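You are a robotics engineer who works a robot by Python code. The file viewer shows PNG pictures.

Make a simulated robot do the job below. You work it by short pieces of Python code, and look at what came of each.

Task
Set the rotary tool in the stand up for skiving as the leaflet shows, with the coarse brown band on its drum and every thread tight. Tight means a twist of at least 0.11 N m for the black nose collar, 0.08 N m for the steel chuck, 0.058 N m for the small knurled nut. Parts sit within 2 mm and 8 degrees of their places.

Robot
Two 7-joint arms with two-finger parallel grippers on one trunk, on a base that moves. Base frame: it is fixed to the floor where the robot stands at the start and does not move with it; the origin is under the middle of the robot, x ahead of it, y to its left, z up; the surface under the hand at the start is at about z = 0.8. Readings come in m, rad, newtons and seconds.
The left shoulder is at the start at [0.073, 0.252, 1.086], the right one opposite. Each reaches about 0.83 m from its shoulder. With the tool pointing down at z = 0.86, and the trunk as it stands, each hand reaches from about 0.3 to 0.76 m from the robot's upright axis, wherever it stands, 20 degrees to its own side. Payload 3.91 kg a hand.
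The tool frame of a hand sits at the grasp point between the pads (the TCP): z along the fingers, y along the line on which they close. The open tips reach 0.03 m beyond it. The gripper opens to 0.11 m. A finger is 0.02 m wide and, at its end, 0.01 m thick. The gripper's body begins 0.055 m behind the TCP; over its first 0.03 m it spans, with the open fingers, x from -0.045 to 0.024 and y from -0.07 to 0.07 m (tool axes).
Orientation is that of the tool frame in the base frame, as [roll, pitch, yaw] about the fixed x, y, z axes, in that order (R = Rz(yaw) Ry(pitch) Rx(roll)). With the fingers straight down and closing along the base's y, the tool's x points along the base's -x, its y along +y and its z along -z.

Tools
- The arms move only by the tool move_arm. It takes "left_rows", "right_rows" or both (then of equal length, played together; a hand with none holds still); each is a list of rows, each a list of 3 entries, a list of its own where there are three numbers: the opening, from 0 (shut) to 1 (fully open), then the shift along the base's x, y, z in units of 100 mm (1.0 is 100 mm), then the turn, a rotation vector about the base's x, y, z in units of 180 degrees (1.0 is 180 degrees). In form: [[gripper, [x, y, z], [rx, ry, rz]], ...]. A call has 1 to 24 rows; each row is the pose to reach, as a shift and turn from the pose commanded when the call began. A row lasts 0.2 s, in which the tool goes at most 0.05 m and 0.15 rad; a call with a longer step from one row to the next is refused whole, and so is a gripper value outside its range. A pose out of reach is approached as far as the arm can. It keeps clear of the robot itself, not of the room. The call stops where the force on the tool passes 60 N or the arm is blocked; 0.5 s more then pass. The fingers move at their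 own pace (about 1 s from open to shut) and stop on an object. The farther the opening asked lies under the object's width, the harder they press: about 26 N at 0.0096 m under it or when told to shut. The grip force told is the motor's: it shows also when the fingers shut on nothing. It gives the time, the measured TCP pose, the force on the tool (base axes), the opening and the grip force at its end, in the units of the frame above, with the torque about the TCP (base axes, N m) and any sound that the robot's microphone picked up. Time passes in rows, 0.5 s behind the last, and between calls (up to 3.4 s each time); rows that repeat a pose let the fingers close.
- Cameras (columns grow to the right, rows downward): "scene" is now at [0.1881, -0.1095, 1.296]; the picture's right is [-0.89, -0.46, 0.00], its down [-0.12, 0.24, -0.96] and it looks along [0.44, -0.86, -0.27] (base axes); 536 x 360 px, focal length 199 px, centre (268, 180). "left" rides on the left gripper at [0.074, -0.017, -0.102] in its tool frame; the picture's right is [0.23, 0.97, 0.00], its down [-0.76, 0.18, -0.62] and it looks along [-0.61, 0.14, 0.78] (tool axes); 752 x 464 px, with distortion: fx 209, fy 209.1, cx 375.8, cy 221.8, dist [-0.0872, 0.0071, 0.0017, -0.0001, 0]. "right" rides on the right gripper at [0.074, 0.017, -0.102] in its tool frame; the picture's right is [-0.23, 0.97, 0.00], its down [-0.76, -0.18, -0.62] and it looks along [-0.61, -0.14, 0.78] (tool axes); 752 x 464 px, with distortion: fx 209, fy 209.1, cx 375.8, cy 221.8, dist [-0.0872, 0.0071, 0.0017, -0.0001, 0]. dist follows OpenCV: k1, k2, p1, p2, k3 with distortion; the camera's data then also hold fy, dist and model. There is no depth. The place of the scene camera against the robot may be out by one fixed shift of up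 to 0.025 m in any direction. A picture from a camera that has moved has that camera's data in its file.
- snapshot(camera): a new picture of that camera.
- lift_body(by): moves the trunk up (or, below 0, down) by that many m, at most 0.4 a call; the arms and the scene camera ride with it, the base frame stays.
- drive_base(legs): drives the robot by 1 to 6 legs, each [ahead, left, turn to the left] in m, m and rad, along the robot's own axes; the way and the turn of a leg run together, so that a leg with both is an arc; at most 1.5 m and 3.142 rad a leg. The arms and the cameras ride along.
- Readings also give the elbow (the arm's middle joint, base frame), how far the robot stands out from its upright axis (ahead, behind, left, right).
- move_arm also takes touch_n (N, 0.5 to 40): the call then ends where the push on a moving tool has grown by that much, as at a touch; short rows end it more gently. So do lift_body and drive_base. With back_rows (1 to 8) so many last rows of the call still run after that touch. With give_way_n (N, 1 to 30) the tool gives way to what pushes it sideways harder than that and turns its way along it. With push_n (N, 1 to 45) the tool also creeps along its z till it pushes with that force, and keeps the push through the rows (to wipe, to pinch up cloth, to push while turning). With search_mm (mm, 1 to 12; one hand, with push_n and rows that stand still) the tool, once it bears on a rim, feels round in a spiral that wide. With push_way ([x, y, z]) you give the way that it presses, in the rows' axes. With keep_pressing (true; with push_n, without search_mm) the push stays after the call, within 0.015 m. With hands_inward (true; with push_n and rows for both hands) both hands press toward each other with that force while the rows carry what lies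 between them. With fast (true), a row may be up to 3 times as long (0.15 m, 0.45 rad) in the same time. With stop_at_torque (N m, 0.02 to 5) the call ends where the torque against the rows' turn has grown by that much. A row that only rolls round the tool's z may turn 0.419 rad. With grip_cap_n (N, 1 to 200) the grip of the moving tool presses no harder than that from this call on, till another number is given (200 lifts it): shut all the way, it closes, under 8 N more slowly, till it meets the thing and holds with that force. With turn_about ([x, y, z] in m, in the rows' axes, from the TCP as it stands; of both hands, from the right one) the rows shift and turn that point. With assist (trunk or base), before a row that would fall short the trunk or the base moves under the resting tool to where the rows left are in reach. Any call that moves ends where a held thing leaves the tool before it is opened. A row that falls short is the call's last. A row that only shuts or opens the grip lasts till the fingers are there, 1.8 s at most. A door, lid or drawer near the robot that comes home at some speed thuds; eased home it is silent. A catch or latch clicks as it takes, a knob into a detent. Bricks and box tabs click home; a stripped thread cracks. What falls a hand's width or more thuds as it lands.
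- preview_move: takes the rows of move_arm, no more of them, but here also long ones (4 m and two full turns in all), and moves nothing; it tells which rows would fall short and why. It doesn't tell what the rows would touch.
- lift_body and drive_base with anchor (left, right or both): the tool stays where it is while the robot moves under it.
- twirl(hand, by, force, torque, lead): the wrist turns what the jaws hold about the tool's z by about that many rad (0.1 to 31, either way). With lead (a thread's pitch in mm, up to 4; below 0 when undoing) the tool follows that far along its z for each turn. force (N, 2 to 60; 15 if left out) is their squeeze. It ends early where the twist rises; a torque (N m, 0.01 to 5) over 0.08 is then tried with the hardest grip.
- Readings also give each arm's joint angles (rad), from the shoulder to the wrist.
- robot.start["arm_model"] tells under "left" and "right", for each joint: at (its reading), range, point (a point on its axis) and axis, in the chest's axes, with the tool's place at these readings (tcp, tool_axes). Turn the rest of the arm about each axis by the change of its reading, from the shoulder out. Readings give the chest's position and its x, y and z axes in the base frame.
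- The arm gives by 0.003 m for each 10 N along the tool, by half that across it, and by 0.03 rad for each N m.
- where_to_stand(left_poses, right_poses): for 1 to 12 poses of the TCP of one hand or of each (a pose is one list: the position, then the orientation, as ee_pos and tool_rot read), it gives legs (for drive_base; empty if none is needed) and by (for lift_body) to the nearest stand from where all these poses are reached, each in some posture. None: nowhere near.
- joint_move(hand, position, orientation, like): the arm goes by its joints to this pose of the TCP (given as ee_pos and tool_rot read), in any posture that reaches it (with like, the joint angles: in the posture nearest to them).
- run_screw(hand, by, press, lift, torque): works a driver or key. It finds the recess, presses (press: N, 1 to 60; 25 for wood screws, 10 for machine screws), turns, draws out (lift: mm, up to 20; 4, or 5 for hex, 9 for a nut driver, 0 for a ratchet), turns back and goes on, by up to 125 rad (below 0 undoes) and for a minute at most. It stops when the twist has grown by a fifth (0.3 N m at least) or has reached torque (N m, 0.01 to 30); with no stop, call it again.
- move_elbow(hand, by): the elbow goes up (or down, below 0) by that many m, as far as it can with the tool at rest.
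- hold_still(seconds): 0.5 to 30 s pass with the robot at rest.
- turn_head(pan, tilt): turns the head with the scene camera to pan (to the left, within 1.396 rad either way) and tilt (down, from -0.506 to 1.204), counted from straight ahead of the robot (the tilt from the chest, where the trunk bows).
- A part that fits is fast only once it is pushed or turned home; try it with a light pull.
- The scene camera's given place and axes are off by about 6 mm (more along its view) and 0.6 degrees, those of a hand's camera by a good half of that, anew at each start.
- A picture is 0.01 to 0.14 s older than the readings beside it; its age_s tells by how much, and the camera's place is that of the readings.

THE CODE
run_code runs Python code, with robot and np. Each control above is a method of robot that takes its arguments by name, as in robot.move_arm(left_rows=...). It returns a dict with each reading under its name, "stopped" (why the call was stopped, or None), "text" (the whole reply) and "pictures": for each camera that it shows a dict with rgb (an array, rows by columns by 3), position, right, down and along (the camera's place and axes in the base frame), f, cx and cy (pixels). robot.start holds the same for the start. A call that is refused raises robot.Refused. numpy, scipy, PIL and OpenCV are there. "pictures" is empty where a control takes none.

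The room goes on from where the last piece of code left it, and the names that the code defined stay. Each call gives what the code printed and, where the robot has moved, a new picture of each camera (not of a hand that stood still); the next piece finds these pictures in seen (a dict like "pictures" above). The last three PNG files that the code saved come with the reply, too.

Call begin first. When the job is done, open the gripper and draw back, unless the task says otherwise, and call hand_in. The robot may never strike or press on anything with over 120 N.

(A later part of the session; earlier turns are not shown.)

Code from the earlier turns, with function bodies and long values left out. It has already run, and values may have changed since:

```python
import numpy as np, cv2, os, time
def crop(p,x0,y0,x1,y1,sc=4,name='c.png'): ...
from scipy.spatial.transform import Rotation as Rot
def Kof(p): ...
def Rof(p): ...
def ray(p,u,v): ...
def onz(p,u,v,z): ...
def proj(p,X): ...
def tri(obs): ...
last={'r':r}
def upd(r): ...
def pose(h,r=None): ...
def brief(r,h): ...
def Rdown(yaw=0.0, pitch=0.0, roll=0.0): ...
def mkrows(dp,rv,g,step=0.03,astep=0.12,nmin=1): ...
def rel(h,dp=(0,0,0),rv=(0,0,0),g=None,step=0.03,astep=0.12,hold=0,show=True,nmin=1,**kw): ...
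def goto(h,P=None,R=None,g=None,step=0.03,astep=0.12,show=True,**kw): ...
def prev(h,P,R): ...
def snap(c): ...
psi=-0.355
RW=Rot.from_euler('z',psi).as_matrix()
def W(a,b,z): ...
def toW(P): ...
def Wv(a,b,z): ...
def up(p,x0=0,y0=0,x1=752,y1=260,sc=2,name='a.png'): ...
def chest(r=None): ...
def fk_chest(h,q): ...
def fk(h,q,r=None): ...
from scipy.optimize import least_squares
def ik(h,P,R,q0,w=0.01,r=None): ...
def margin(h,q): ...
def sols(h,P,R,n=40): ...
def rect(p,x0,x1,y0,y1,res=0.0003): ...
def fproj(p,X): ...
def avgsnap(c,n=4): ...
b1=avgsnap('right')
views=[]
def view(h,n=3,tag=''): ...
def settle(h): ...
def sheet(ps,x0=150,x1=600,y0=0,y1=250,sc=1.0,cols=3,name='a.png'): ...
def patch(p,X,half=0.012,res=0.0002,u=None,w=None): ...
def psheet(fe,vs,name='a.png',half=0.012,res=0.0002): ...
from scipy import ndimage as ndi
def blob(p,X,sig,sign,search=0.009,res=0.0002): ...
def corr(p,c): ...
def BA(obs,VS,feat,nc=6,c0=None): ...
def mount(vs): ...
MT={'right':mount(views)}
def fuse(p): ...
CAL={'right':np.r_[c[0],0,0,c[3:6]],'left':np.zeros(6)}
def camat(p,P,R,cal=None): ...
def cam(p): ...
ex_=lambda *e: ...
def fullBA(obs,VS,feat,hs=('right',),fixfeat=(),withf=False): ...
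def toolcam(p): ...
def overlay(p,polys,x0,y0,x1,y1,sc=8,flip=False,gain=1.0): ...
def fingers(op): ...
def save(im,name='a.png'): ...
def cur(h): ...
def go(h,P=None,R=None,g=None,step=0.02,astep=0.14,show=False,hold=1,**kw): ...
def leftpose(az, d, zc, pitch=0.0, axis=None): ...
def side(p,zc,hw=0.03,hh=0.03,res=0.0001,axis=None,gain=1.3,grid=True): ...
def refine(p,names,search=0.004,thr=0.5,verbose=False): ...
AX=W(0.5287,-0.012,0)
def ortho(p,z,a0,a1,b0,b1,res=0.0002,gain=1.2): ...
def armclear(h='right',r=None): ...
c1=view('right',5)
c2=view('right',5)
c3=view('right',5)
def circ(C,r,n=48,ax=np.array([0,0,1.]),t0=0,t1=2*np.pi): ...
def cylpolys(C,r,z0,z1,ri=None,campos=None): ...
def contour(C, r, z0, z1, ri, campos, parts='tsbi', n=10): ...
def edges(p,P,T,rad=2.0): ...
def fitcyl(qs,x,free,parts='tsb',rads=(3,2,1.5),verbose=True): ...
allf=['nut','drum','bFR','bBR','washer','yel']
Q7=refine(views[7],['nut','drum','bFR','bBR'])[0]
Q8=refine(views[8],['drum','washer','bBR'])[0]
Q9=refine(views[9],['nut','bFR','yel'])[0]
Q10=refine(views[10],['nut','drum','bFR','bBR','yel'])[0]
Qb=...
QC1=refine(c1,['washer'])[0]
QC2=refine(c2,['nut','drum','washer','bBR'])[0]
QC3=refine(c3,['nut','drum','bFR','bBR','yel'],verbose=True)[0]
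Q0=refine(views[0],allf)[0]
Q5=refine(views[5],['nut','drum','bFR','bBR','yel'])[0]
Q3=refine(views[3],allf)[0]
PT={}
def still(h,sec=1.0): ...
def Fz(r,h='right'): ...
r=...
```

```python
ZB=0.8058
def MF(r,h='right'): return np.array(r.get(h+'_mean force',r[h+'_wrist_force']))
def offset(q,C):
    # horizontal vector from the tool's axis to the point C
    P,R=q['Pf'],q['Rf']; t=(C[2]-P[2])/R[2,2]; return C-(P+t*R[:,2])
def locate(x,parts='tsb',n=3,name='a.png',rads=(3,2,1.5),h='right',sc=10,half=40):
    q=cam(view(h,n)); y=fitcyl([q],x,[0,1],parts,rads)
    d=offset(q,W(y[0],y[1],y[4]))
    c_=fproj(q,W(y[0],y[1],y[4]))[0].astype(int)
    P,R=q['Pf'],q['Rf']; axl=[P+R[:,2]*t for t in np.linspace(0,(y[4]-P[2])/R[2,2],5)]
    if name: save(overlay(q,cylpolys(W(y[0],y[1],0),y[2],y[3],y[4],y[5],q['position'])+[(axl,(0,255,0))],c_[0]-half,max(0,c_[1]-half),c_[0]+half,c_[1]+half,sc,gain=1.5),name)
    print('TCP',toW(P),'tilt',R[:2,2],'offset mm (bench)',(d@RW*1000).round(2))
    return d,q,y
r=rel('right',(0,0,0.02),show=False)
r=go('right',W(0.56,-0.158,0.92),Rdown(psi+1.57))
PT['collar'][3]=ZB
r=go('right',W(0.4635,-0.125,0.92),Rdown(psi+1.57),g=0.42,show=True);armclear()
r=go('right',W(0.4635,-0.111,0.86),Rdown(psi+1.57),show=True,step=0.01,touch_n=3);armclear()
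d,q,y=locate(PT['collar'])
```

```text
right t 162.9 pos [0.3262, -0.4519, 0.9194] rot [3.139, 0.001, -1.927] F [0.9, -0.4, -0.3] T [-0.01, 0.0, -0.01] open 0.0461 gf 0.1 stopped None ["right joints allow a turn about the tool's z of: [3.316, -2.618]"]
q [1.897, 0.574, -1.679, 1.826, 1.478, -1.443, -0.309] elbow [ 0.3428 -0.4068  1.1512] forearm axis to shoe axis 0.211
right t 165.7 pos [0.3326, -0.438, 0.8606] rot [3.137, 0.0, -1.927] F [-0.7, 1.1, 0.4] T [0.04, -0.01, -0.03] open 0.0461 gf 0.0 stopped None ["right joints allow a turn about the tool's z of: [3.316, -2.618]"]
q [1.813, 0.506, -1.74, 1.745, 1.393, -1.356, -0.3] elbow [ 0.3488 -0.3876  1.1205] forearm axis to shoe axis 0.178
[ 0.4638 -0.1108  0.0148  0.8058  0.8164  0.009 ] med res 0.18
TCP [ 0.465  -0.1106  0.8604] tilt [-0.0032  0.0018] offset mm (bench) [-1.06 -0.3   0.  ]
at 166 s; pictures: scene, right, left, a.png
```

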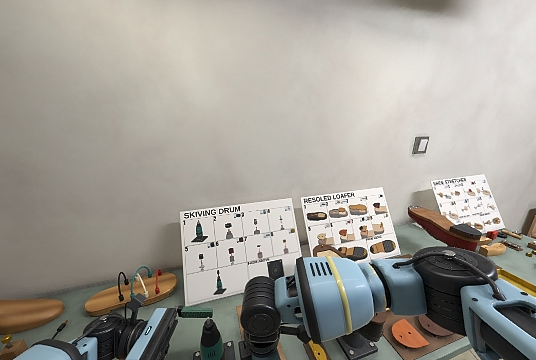

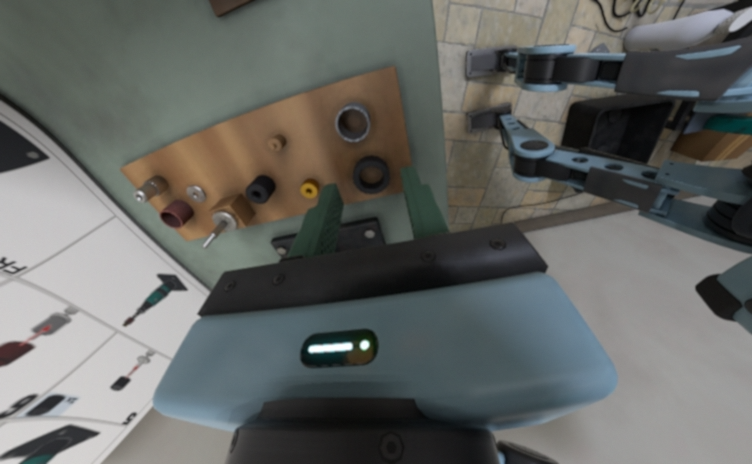

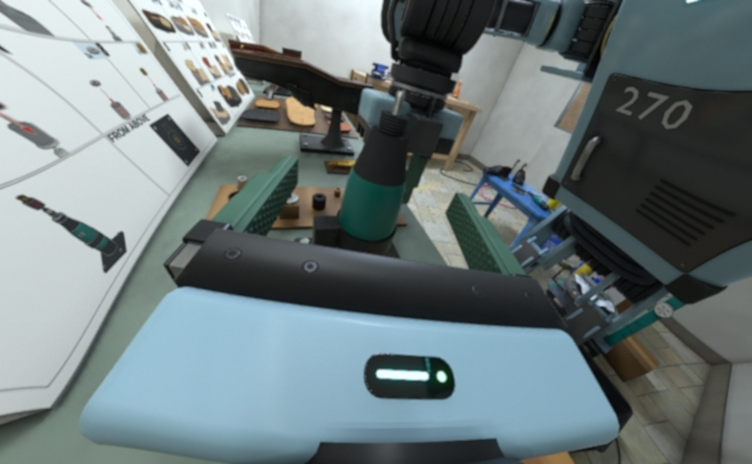

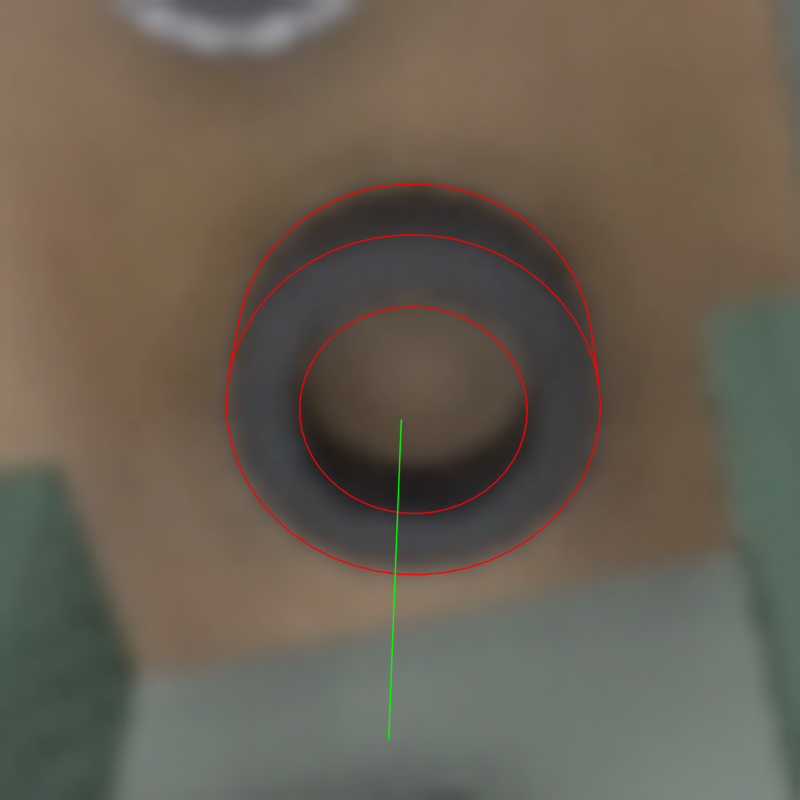

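```python
r=rel('right',d+[0,0,ZB+0.0325-q['Pf'][2]],step=0.005,touch_n=3,hold=2)
d,q,y=locate(PT['collar'])
```

```text
right t 167.3 pos [0.3315, -0.438, 0.8385] rot [3.139, 0.002, -1.927] F [0.7, -0.3, -1.1] T [0.04, -0.03, 0.01] open 0.0461 gf 0.1 stopped None ["right joints allow a turn about the tool's z of: [3.316, -2.618]"]
[ 0.4641 -0.1109  0.0148  0.8058  0.8164  0.009 ] med res 0.15
TCP [ 0.464  -0.1115  0.8379] tilt [-0.0019  0.0013] offset mm (bench) [0.17 0.58 0.  ]
at 167 s; pictures: scene, right, a.png
```

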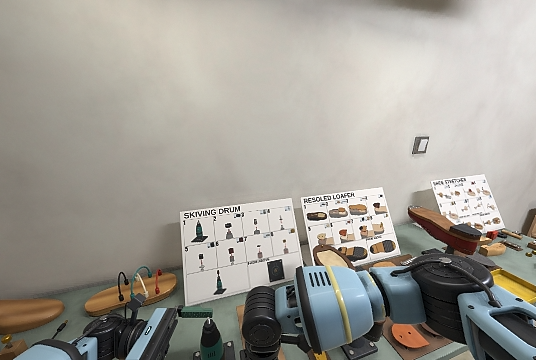

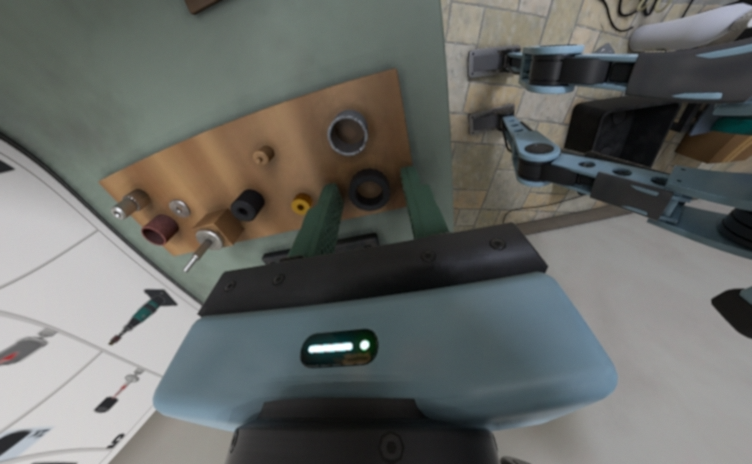

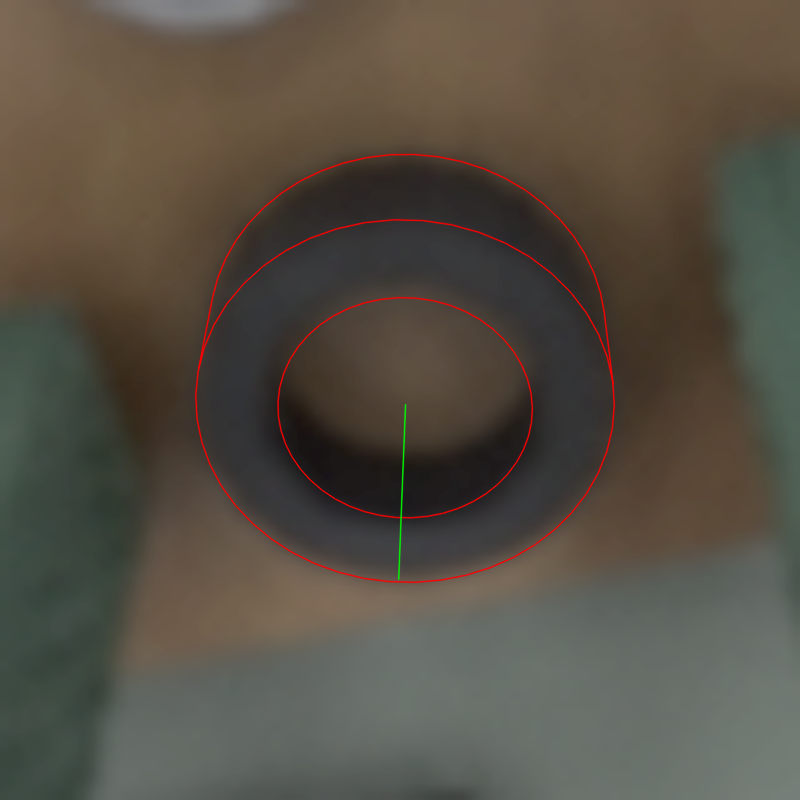

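```python
r=rel('right',Wv(0.0001,0.0004,0),show=False)
r=rel('right',g=0.0,hold=4,grip_cap_n=15);print(MF(r))
d,q,y=locate(PT['collar'],'tb')
r=rel('right',(0,0,0.03),step=0.01)
p=view('right');qt=toolcam(p)
save(overlay(qt,[circ([0,0,0.0219],0.0148),circ([0,0,0.0219],0.009),circ([0,0,0.0325],0.0148)],330,150,410,230,10,gain=1.5),'b.png')
```

```text
right t 169.6 pos [0.3316, -0.438, 0.8387] rot [3.139, 0.002, -1.927] F [-0.3, 0.2, 0.1] T [0.02, -0.02, 0.03] open 0.0291 gf 15.4 stopped None ["right joints allow a turn about the tool's z of: [3.316, -2.618]"]
[-0.12 -0.07  0.16]
[ 0.4634 -0.1108  0.0148  0.8058  0.8164  0.009 ] med res 0.21
TCP [ 0.464  -0.1115  0.838 ] tilt [-0.0018  0.0013] offset mm (bench) [-0.56  0.68  0.  ]
right t 170.7 pos [0.3313, -0.4375, 0.8683] rot [3.139, 0.002, -1.927] F [0.1, -0.2, 0.4] T [0.02, -0.01, -0.01] open 0.0291 gf 15.4 stopped None ["right joints allow a turn about the tool's z of: [3.316, -2.618]"]
at 171 s; pictures: scene, right, a.png, b.png
```

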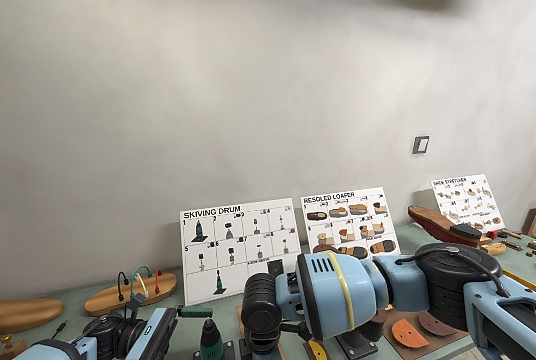

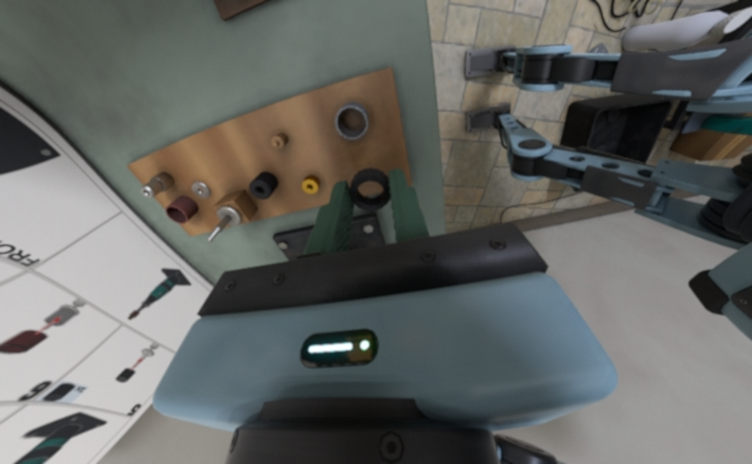

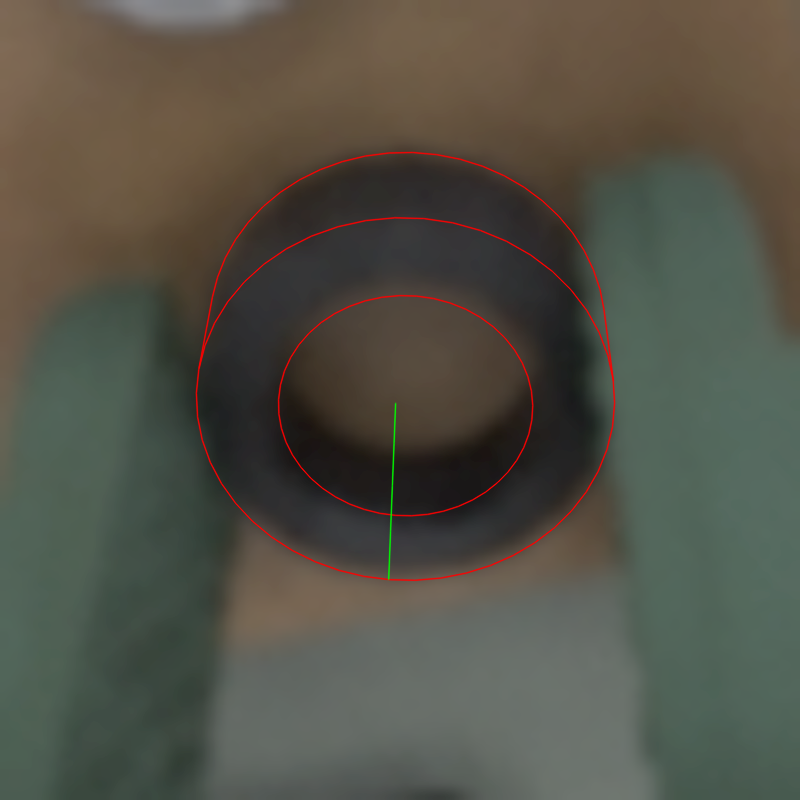

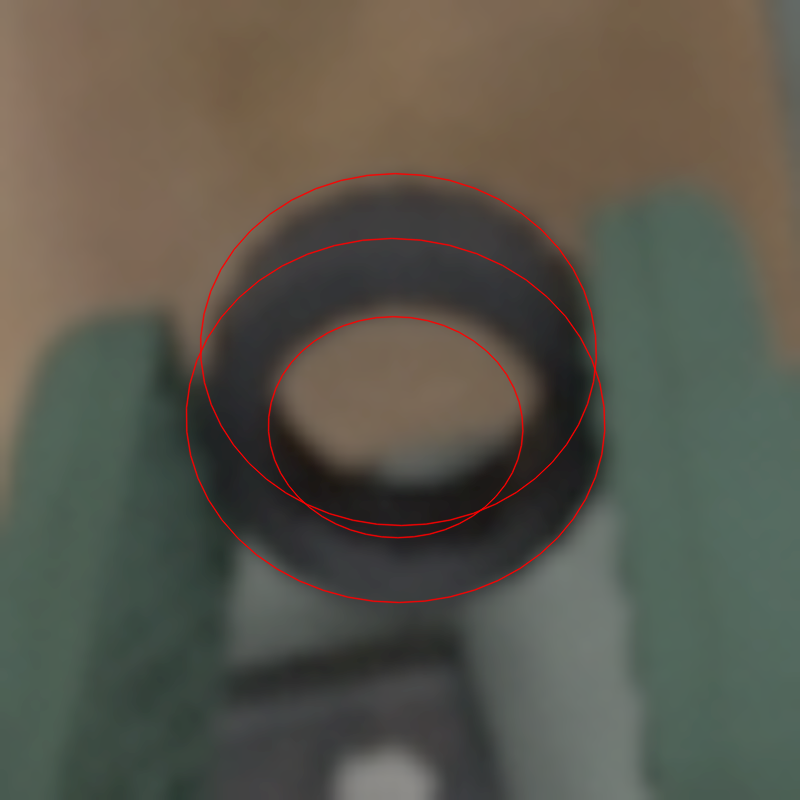

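```python
r=go('right',W(0.4635,-0.111,1.04),Rdown(psi+1.57),step=0.025)
r=go('right',AX+[0,0,1.024],Rdown(psi+1.27),show=True)
ims=[];ecc=[]
for k,dy in enumerate((0,np.pi/2,-np.pi,-np.pi/2)):
    if dy: r=rel('right',rv=(0,0,dy),astep=0.3,hold=1,show=False);brief(r,'right')
    pl=view('left',4);pr=view('right');ecc.append((pl,pr))
    ims.append(side(cam(pl),0.985,0.025,0.025,0.0001))
    if k==2: break
save(np.hstack(ims))
```

```text
right t 174.7 pos [0.4284, -0.3676, 1.0236] rot [3.141, -0.006, -2.229] F [0.4, -0.1, 0.0] T [-0.01, 0.0, 0.06] open 0.0279 gf 16.1 stopped None ["right joints allow a turn about the tool's z of: [3.142, -2.793]"]
right t 176.4 pos [0.4283, -0.3675, 1.0239] rot [3.14, -0.004, -0.654] F [0.0, -1.0, 0.5] T [0.0, 0.01, 0.01] open 0.0279 gf 15.7 stopped None ["right joints allow a turn about the tool's z of: [4.712, -1.222]"]
right t 179.1 pos [0.4285, -0.3681, 1.0241] rot [-3.141, -0.004, 2.489] F [0.6, -0.5, -0.3] T [0.01, 0.02, 0.02] open 0.0279 gf 16.1 stopped None ["right joints allow a turn about the tool's z of: [1.571, -4.363]"]
at 179 s; pictures: scene, right, a.png
```

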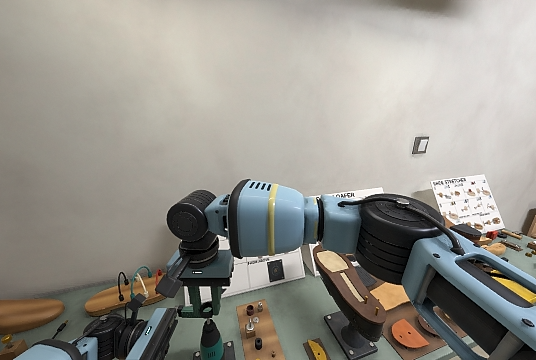

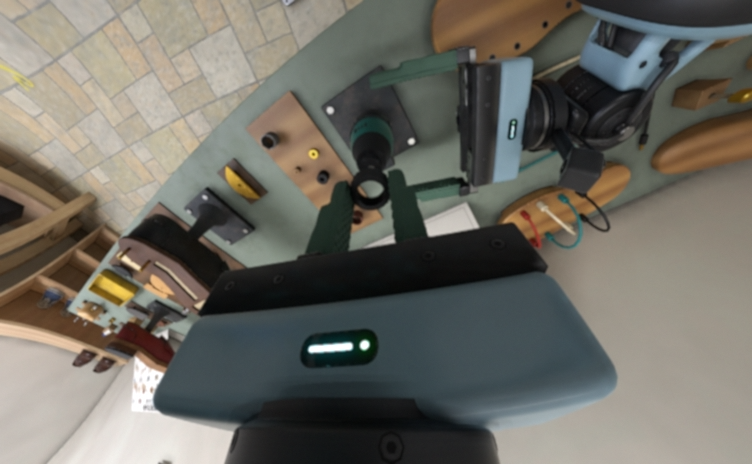

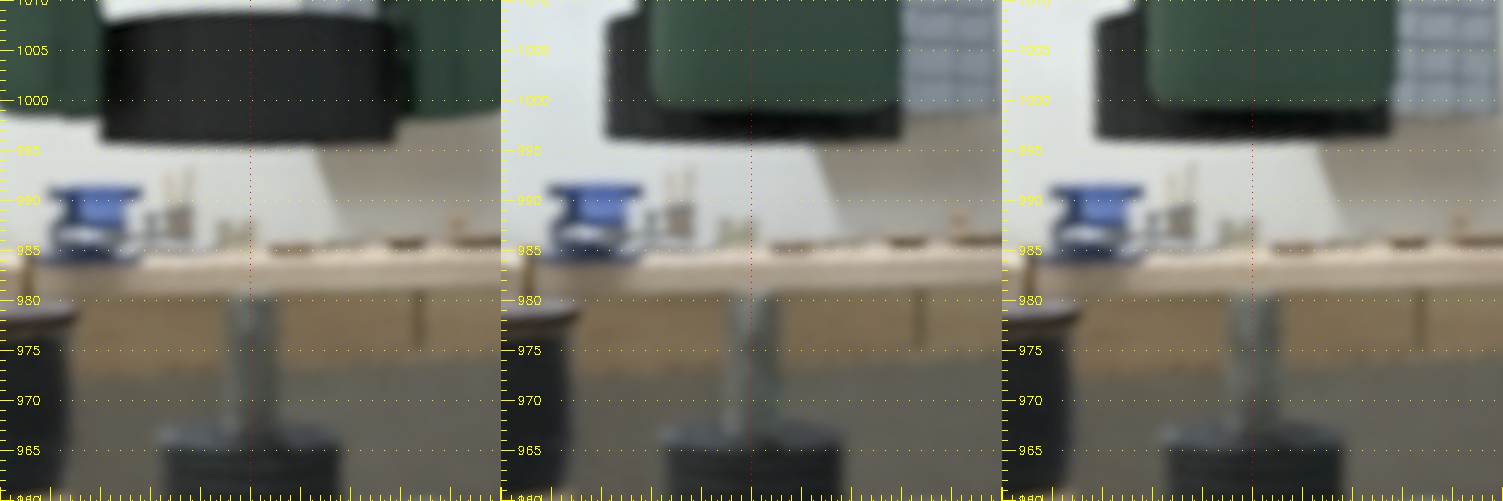

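```python
CAL['left']=np.r_[MT['left'][1].T@np.array([-0.0043,0,0]),0,0,0]
nms=[['bFR','bFL','bBR','bBL','nut','drum'],['bBR','bBL','bFR','bFL','nut','drum','yel'],['bFR','bFL','bBL','nut','drum','yel']]
for (pl,pr),n_ in zip(ecc,nms):
    q,_=refine(pr,n_,verbose=True); print(toW(q['Pf']),toW(fuse(pr)[0]),q['Rf'][:2,2],(offset(q,AX+[0,0,0.99])@RW*1000).round(2))
q=cam(ecc[2][1])
save(np.hstack([side(q,0.975,0.025,0.04,gain=1.8),side(cam(ecc[2][0]),0.975,0.025,0.04)]))
```

```text
['bFR', 'bFL', 'bBR', 'nut', 'drum'] [-0.07 -0.04  0.05  0.1   0.26 -0.05 -0.03 -0.02 -0.    0.02] [-0.0005  0.0007 -0.      0.0005  0.0004  0.0001]
[ 0.5296 -0.0118  1.0244] [ 0.5303 -0.0122  1.0245] [-0.0029 -0.0039] [-0.83 -0.05  0.  ]
['bBR', 'bBL', 'bFR', 'nut', 'drum', 'yel'] [-0.03  0.07  0.03 -0.02  0.14 -0.01  0.06  0.08 -0.18 -0.28 -0.01  0.06] [-0.001   0.0002 -0.0001  0.0003  0.0006 -0.    ]
[ 0.5282 -0.0116  1.0241] [ 0.5292 -0.0114  1.0242] [ 0.0023 -0.004 ] [ 0.38 -0.32  0.  ]
['bFR', 'bBL', 'nut', 'drum', 'yel'] [ 0.01  0.04  0.01 -0.07 -0.09 -0.01  0.07 -0.06 -0.02  0.14] [-0.0003 -0.      0.0001 -0.0004  0.0006  0.0012]
[ 0.5297 -0.0128  1.0242] [ 0.5299 -0.0127  1.0241] [-0.0026  0.0015] [-0.86  0.81  0.  ]
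at 179 s; pictures: a.png
```

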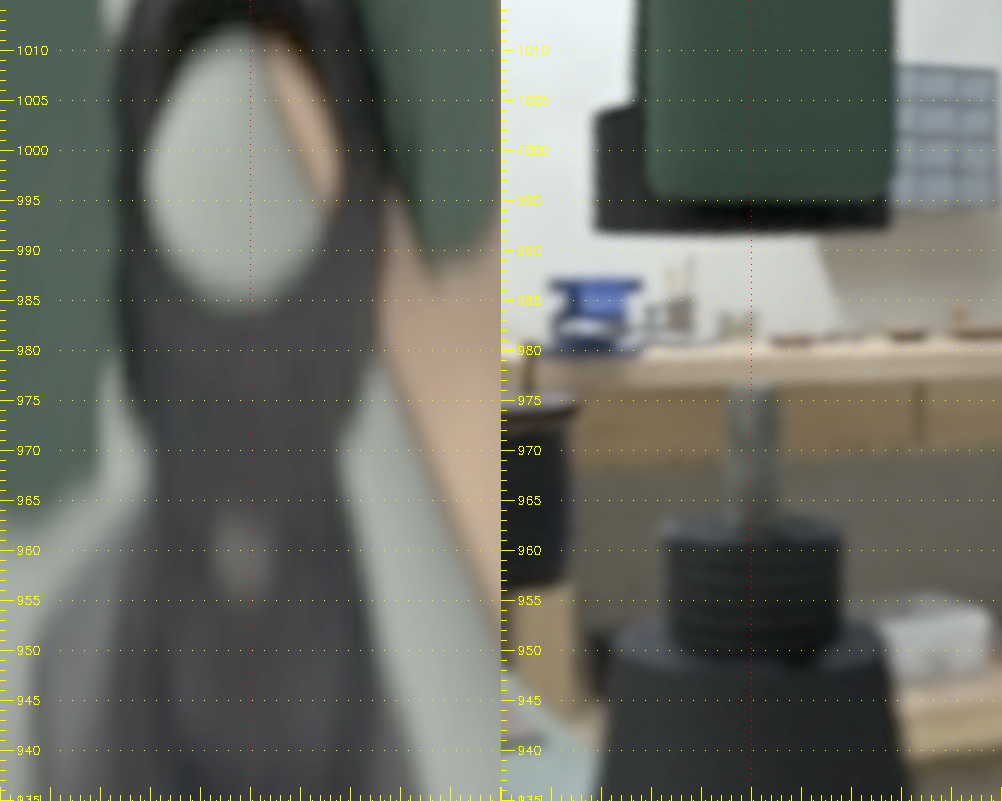

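```python
def gauge(q,z0,z1,r,x0=0.,win=0.0015,axis=None):
    # centre and width (mm) of a vertical-sided body between heights z0..z1 in the plane through the axis
    res=0.00005; hw=r+abs(x0)+win+0.002
    im=side(q,(z0+z1)/2,hw,(z1-z0)/2,res,axis,gain=1,grid=False).astype(float).mean(0)
    g=np.linalg.norm(ndi.gaussian_filter1d(im,5,axis=0,order=1),axis=1)/res/1000; xs=(np.arange(len(g))-len(g)//2)*res
    out=[]
    for s_ in(-1,1):
        m=np.abs(xs-x0-s_*r)<win; j=np.argmax(np.where(m,g,0)); out.append((xs[j]*1000,g[j]))
    return np.array([(out[0][0]+out[1][0])/2,out[1][0]-out[0][0],out[0][1],out[1][1]]).round(2)
def rightvec(q):
    d=AX-q['position'];d[2]=0;d/=np.linalg.norm(d);return np.cross(d,[0,0,1])
def look(zc,hw=0.025,hh=0.025,name='a.png',both=True,res=0.0001,gr=1.8):
    ql=cam(view('left',4)); ims=[side(ql,zc,hw,hh,res,gain=1.5)]; qr=None
    if both: qr=cam(view('right',4)); ims.append(side(qr,zc,hw,hh,res,gain=gr))
    save(np.hstack(ims),name); return ql,qr
r=rel('right',Wv(-0.0008,0.0005,0),rv=(0,0,3.14),astep=0.3,show=False)
r=rel('right',rv=(0,0,0.86),astep=0.3,hold=1)
r=rel('right',(0,0,-0.0265),step=0.005,hold=2,touch_n=3)
ql,qr=look(0.965,0.03,0.03)
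print(gauge(ql,0.9655,0.967,0.0148),gauge(ql,0.955,0.960,0.009),gauge(ql,0.94,0.945,0.0158))
q,_=refine(views[-1],['bBR','bBL','bFR','nut','drum','yel'],verbose=True);print(toW(q['Pf']),(offset(q,AX+[0,0,0.965])@RW*1000).round(2))
```

```text
right t 183.1 pos [0.4264, -0.366, 1.0239] rot [3.138, -0.003, 0.201] F [-0.3, 0.6, 1.2] T [0.01, -0.02, 0.0] open 0.0279 gf 16.3 stopped None ["right joints allow a turn about the tool's z of: [5.585, -0.349]"]
right t 184.8 pos [0.4265, -0.3671, 0.9983] rot [3.138, -0.003, 0.201] F [0.0, -0.1, -0.4] T [0.0, -0.04, 0.01] open 0.0279 gf 15.8 stopped None ["right joints allow a turn about the tool's z of: [5.585, -0.349]"]
[ 0.92 30.65 29.53  2.61] [ 0.25 17.7  36.31 55.52] [ 0.08 29.75 60.96 80.17]
['bBR', 'bBL', 'nut', 'drum', 'yel'] [-0.05  0.07  0.02 -0.02  0.15 -0.01  0.02 -0.13 -0.08  0.17] [-0.0003 -0.0004  0.0001 -0.0004  0.0004 -0.0008]
[ 0.5275 -0.0116  0.9984] [ 1.02 -0.36  0.  ]
at 185 s; pictures: scene, right, a.png
```

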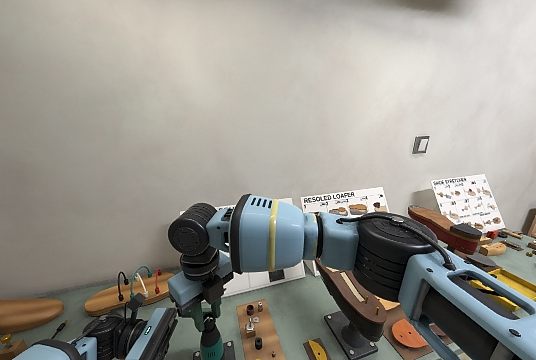

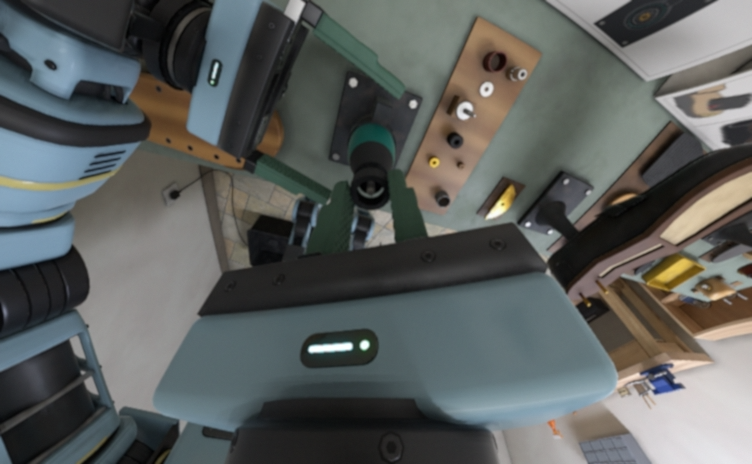

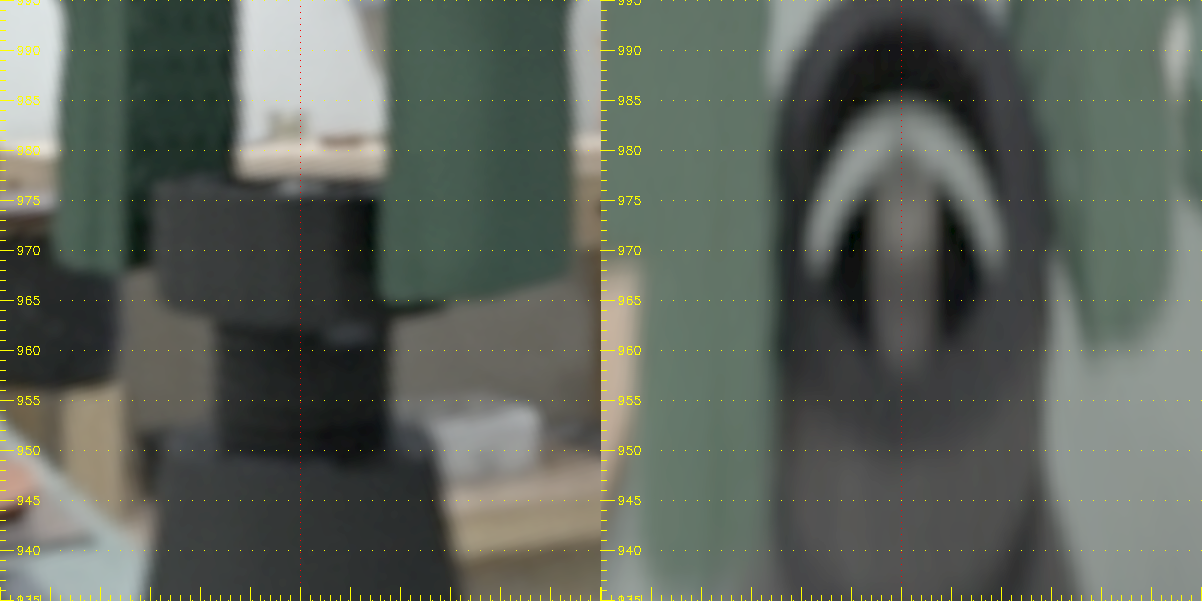

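```python
def creep(dz=-0.001,n=10,fmax=3.0,h='right'):
    tot=0
    for i in range(n):
        r=rel(h,(0,0,dz),hold=4,show=False);f=MF(r,h);tot+=dz
        print(round(tot*1000,1),f,r[h+'_torque'],'z',r[h+'_ee_pos'][2],round(fk(h,r[h+'_joint angles'])[0][2],4),r['stopped'] or '', [l for l in r['text'].split('\n') if 'sound' in l or 'heard' in l] or '')
        if f[2]>fmax or r['stopped']: break
    return r
r=creep(n=9)
ql,qr=look(0.965,0.03,0.03)
```

```text
-1.0 [-0.11  0.1  -0.14] [0.01, 0.0, -0.04] z 0.9963 0.9979  
-2.0 [-0.01 -0.1  -0.09] [-0.04, 0.04, 0.05] z 0.9954 0.9974  
-3.0 [0.06 0.2  0.1 ] [0.02, 0.02, -0.01] z 0.9947 0.9958  
-4.0 [0.21 0.04 0.01] [0.02, 0.01, -0.03] z 0.9944 0.9948  
-5.0 [-0.06  0.01 -0.16] [0.01, 0.01, 0.02] z 0.9935 0.9939  
-6.0 [ 1.7  -0.71  0.38] [-0.01, -0.06, 0.02] z 0.9925 0.9927  
-7.0 [ 2.5  -1.33  0.57] [-0.06, -0.05, -0.02] z 0.9905 0.9917  
-8.0 [ 0.75 -0.55  0.02] [-0.05, 0.0, 0.0] z 0.9906 0.9905  
-9.0 [ 2.68 -1.39 -0.27] [-0.04, -0.06, 0.01] z 0.988 0.9894
at 195 s; pictures: scene, right, a.png
```

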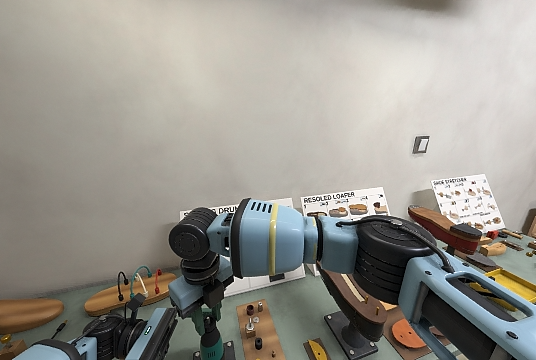

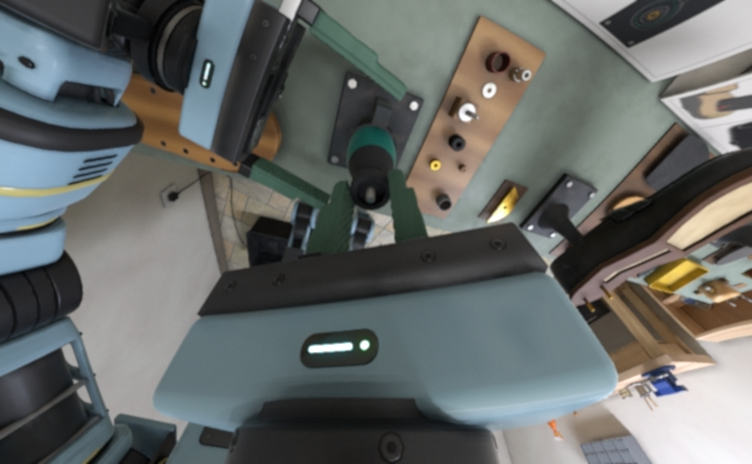

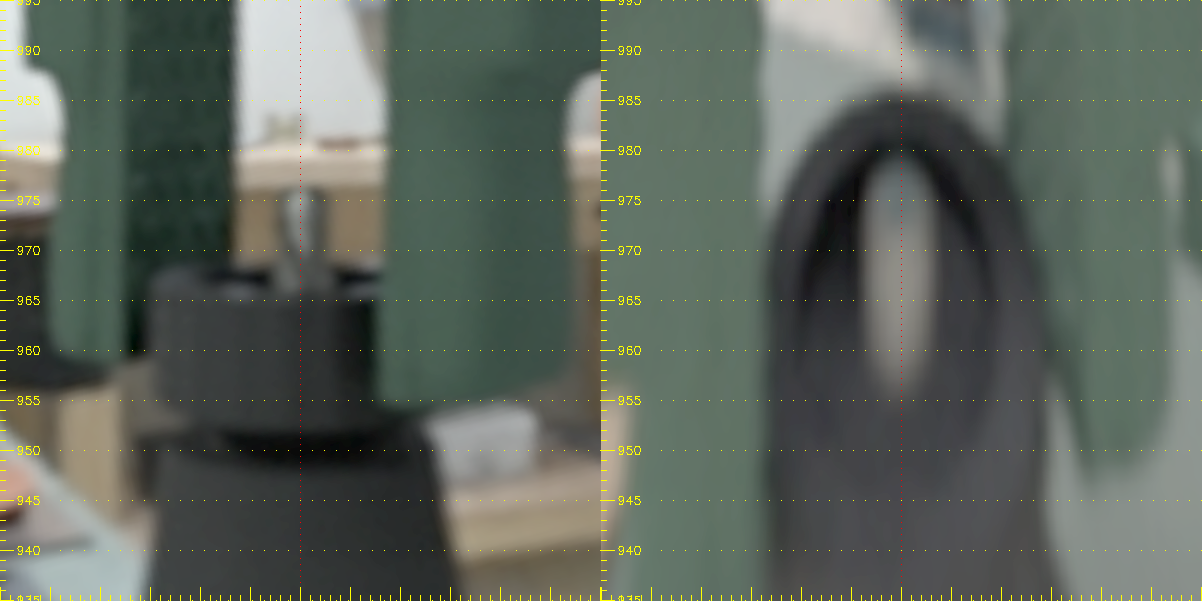

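```python
r=rel('right',Wv(0.0006,-0.0001,0),hold=4,show=False);print(MF(r))
r=creep(-0.0007,n=9,fmax=2.5)
ql,qr=look(0.965,0.03,0.03)
```

```text
[ 2.48 -1.09  0.06]
-0.7 [ 0.4  -0.6   2.71] [-0.03, -0.02, -0.03] z 0.988 0.9897
at 197 s; pictures: scene, a.png
```

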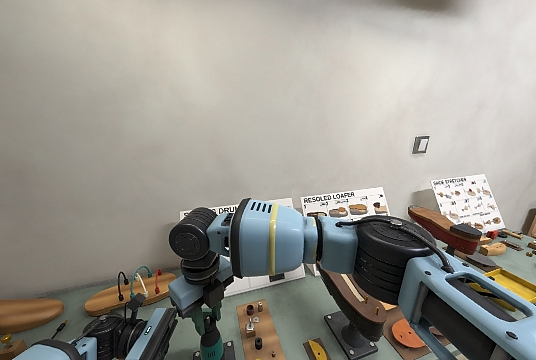

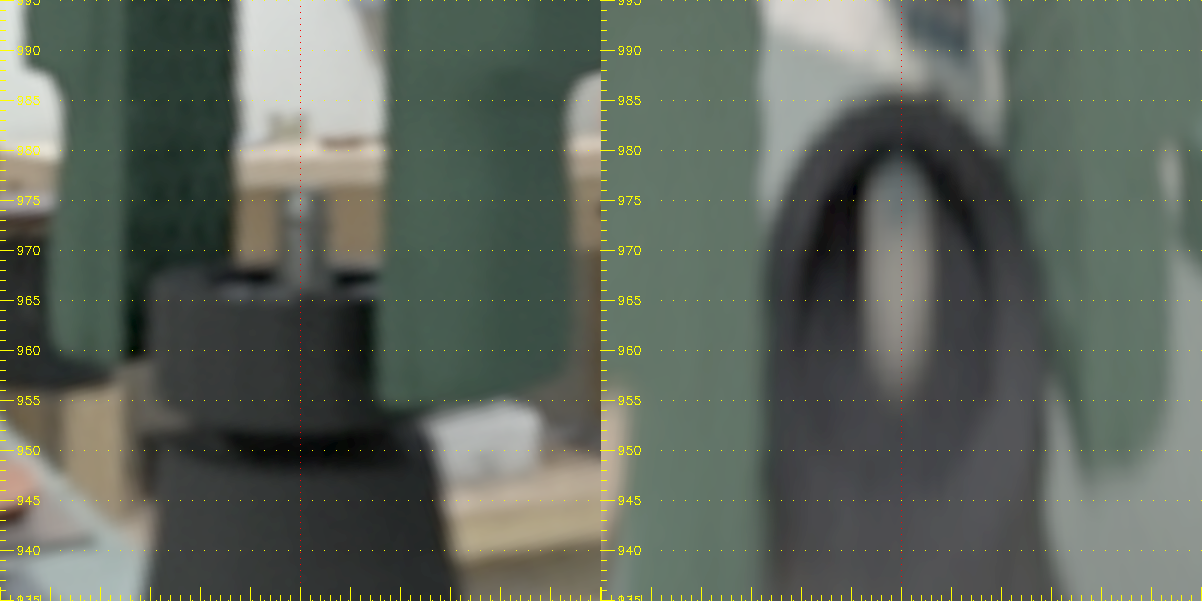

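```python
def sounds(r):
    std=('t:','left','right','trunk travel','robot x','stands out','chest','head pan')
    return [l for l in r['text'].split('\n') if not l.startswith(std) or 'short' in l]
def Tz(n=8,h='right'):
    T=[];F=[]
    for i in range(n):
        r=upd(robot.hold_still(seconds=0.5));T.append(r[h+'_torque']);F.append(r[h+'_wrist_force'])
    return np.mean(T,0),np.mean(F,0)
def yawof(h='right'):
    R=pose(h)[1]; return np.arctan2(-(RW.T@R[:,0])[1],-(RW.T@R[:,0])[0])
def turn(ang,dz=0.,dxy=(0,0),astep=0.1,stop=0.08,hold=3):
    kw={'stop_at_torque':stop} if stop else {}
    r=rel('right',(dxy[0],dxy[1],dz),rv=(0,0,-ang),astep=astep,hold=hold,show=False,**kw)
    print('yaw %.2f'%yawof(),'F',MF(r),'T',r['right_torque'],'z',r['right_ee_pos'][2],round(fk('right',r['right_joint angles'])[0][2],4),'op',r['right_opening'],r['stopped'] or '',sounds(r) or '')
    return r
def screw(total,step=0.5,fwant=2.0,stop=0.08,astep=0.1):
    done=0
    while done<total-1e-6:
        f=MF(last['r']); a=min(step,total-done)
        dz=float(np.clip((f[2]-fwant)/3000,-0.0007,0.0007))
        r=turn(a,dz,np.clip(f[:2]/12000,-0.0003,0.0003),astep,stop);done+=a
        if r['stopped'] or sounds(r) or abs(r['right_torque'][2])>0.09: break
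    return r
r=screw(3.0)
ql,qr=look(0.965,0.03,0.03)
```

```text
yaw -3.08 F [-0.19  0.26  0.03] T [-0.01, -0.07, 0.01] z 0.9878 0.9896 op 0.0279  
yaw 2.70 F [-0.61 -1.09  2.02] T [0.05, 0.04, -0.01] z 0.9877 0.9879 op 0.0279  
yaw 2.20 F [-1.9  -2.27  2.07] T [-0.02, 0.0, 0.01] z 0.9875 0.9877 op 0.0279  
yaw 1.70 F [-1.68 -1.77 -0.15] T [-0.02, -0.03, -0.01] z 0.988 0.9887 op 0.0279  
yaw 1.20 F [-0.25 -0.24  2.46] T [-0.01, -0.01, -0.02] z 0.9878 0.9886 op 0.0279  
yaw 0.70 F [-0.18 -0.29  3.09] T [0.0, 0.02, 0.01] z 0.9876 0.9869 op 0.0279
at 207 s; pictures: scene, right, a.png
```

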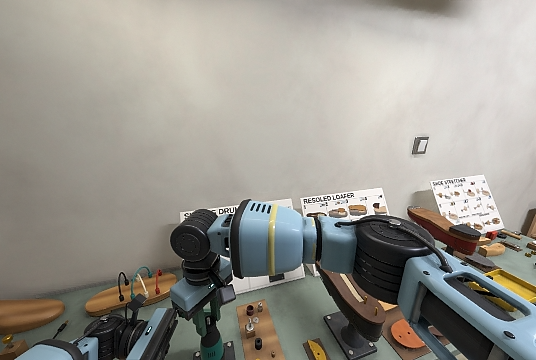

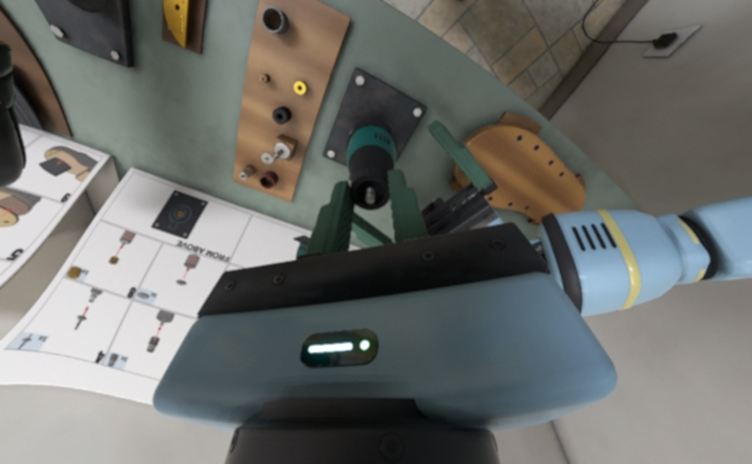

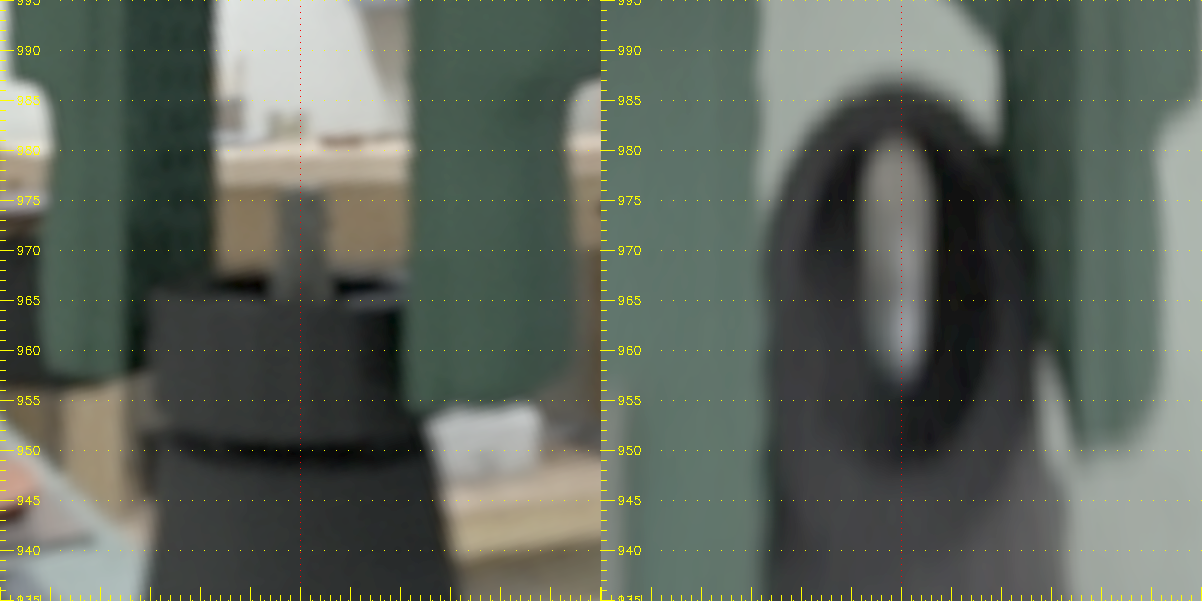

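```python
r=screw(2.3,step=0.46)
ql,qr=look(0.965,0.03,0.03)
```

```text
yaw 0.24 F [0.03 0.48 0.28] T [0.02, -0.02, 0.0] z 0.9875 0.9875 op 0.0279  
yaw -0.22 F [0.65 0.35 1.99] T [-0.03, 0.02, 0.0] z 0.9881 0.9864 op 0.0279  
yaw -0.68 F [-1.87  1.98 -0.06] T [-0.03, 0.0, 0.01] z 0.988 0.9865 op 0.0279  
yaw -1.14 F [0.1  0.26 2.56] T [0.01, 0.02, 0.02] z 0.9879 0.9876 op 0.0279  
yaw -1.60 F [-0.49  0.2   2.64] T [0.0, -0.02, 0.04] z 0.9877 0.988 op 0.0279
at 216 s; pictures: scene, right, left, a.png
```

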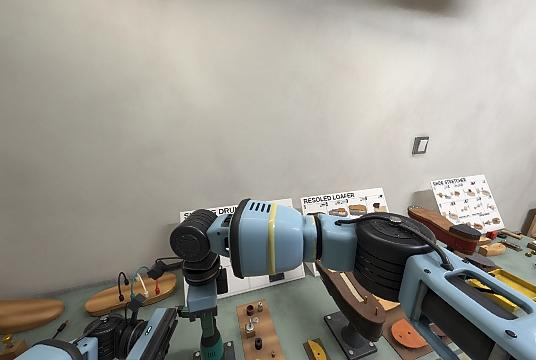

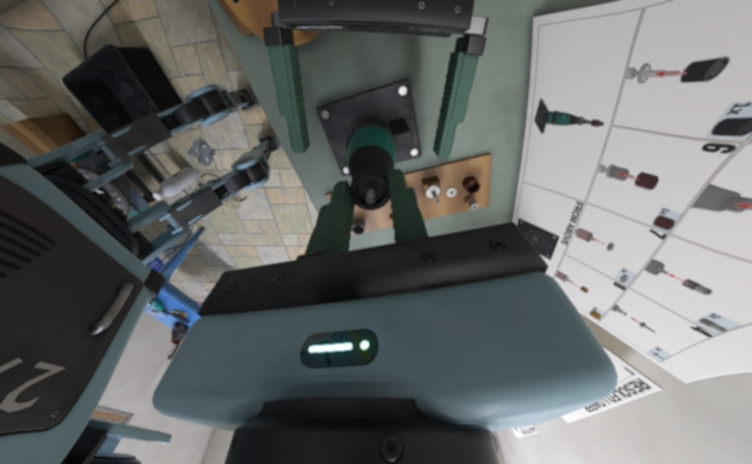

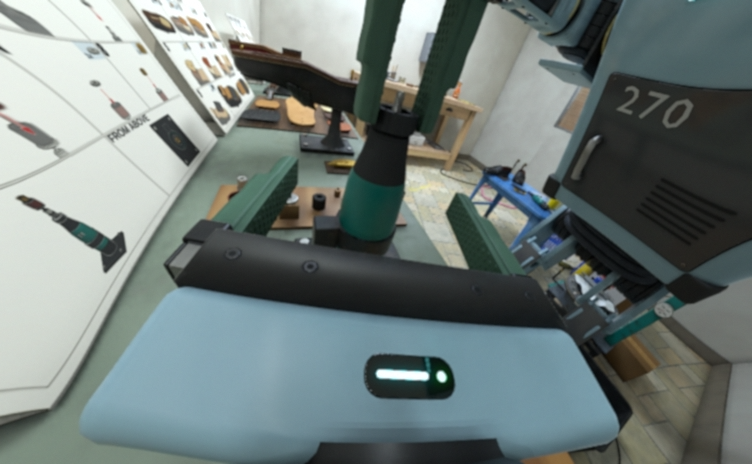

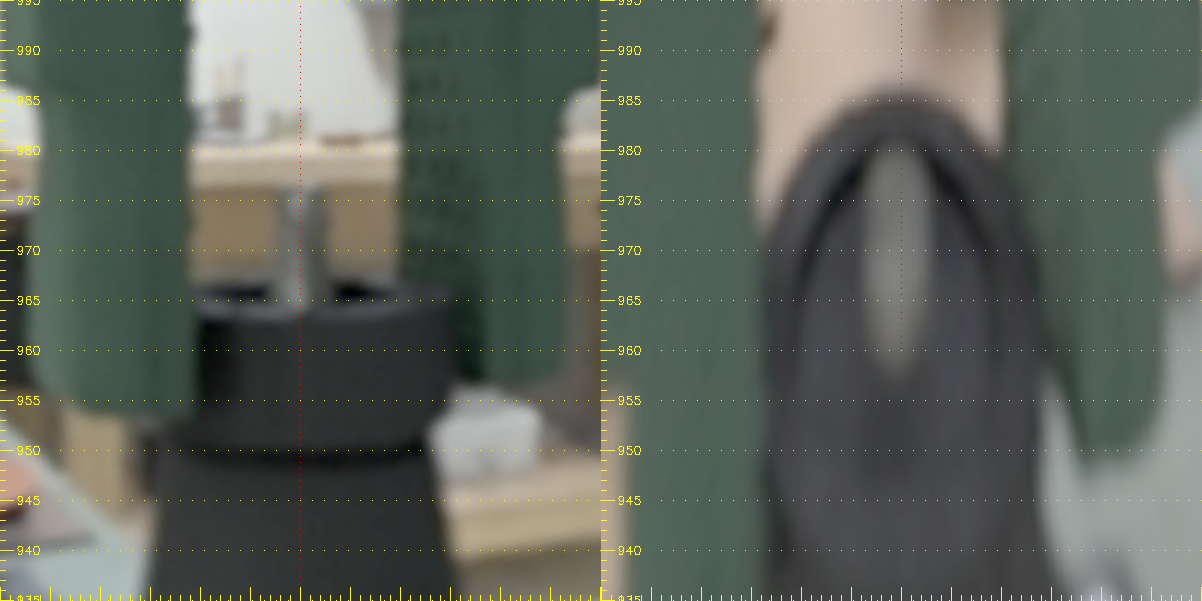

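```python
r=rel('right',(0,0,0.002),hold=4,show=False);print('pull',MF(r))
r=rel('right',(0,0,-0.001),hold=4,show=False);print(MF(r))
def regrip(gopen,back,cap,dz=0.):
    r=rel('right',g=gopen,hold=2,show=False);print('open',r['right_opening'],MF(r))
    r=rel('right',(0,0,dz),rv=(0,0,back/2),astep=0.3,show=False)
    r=rel('right',rv=(0,0,back/2),astep=0.3,hold=2,show=False);print('yaw %.2f'%yawof(),MF(r),sounds(r))
    r=rel('right',g=0.0,hold=5,show=False,grip_cap_n=cap);print('shut',r['right_opening'],r['right_gripper_force'],MF(r),r['right_torque'])
    return r
r=regrip(0.37,5.3,15)
ql,qr=look(0.965,0.03,0.03)
```

```text
pull [ 0.3   0.27 -2.48]
[-0.21  0.41 -0.75]
open 0.0406 [ 0.06  0.21 -0.23]
yaw -2.58 [0.06 0.1  0.11] []
shut 0.0295 15.1 [-0.18 -0.09  0.07] [0.0, -0.01, 0.0]
at 226 s; pictures: scene, right, left, a.png
```

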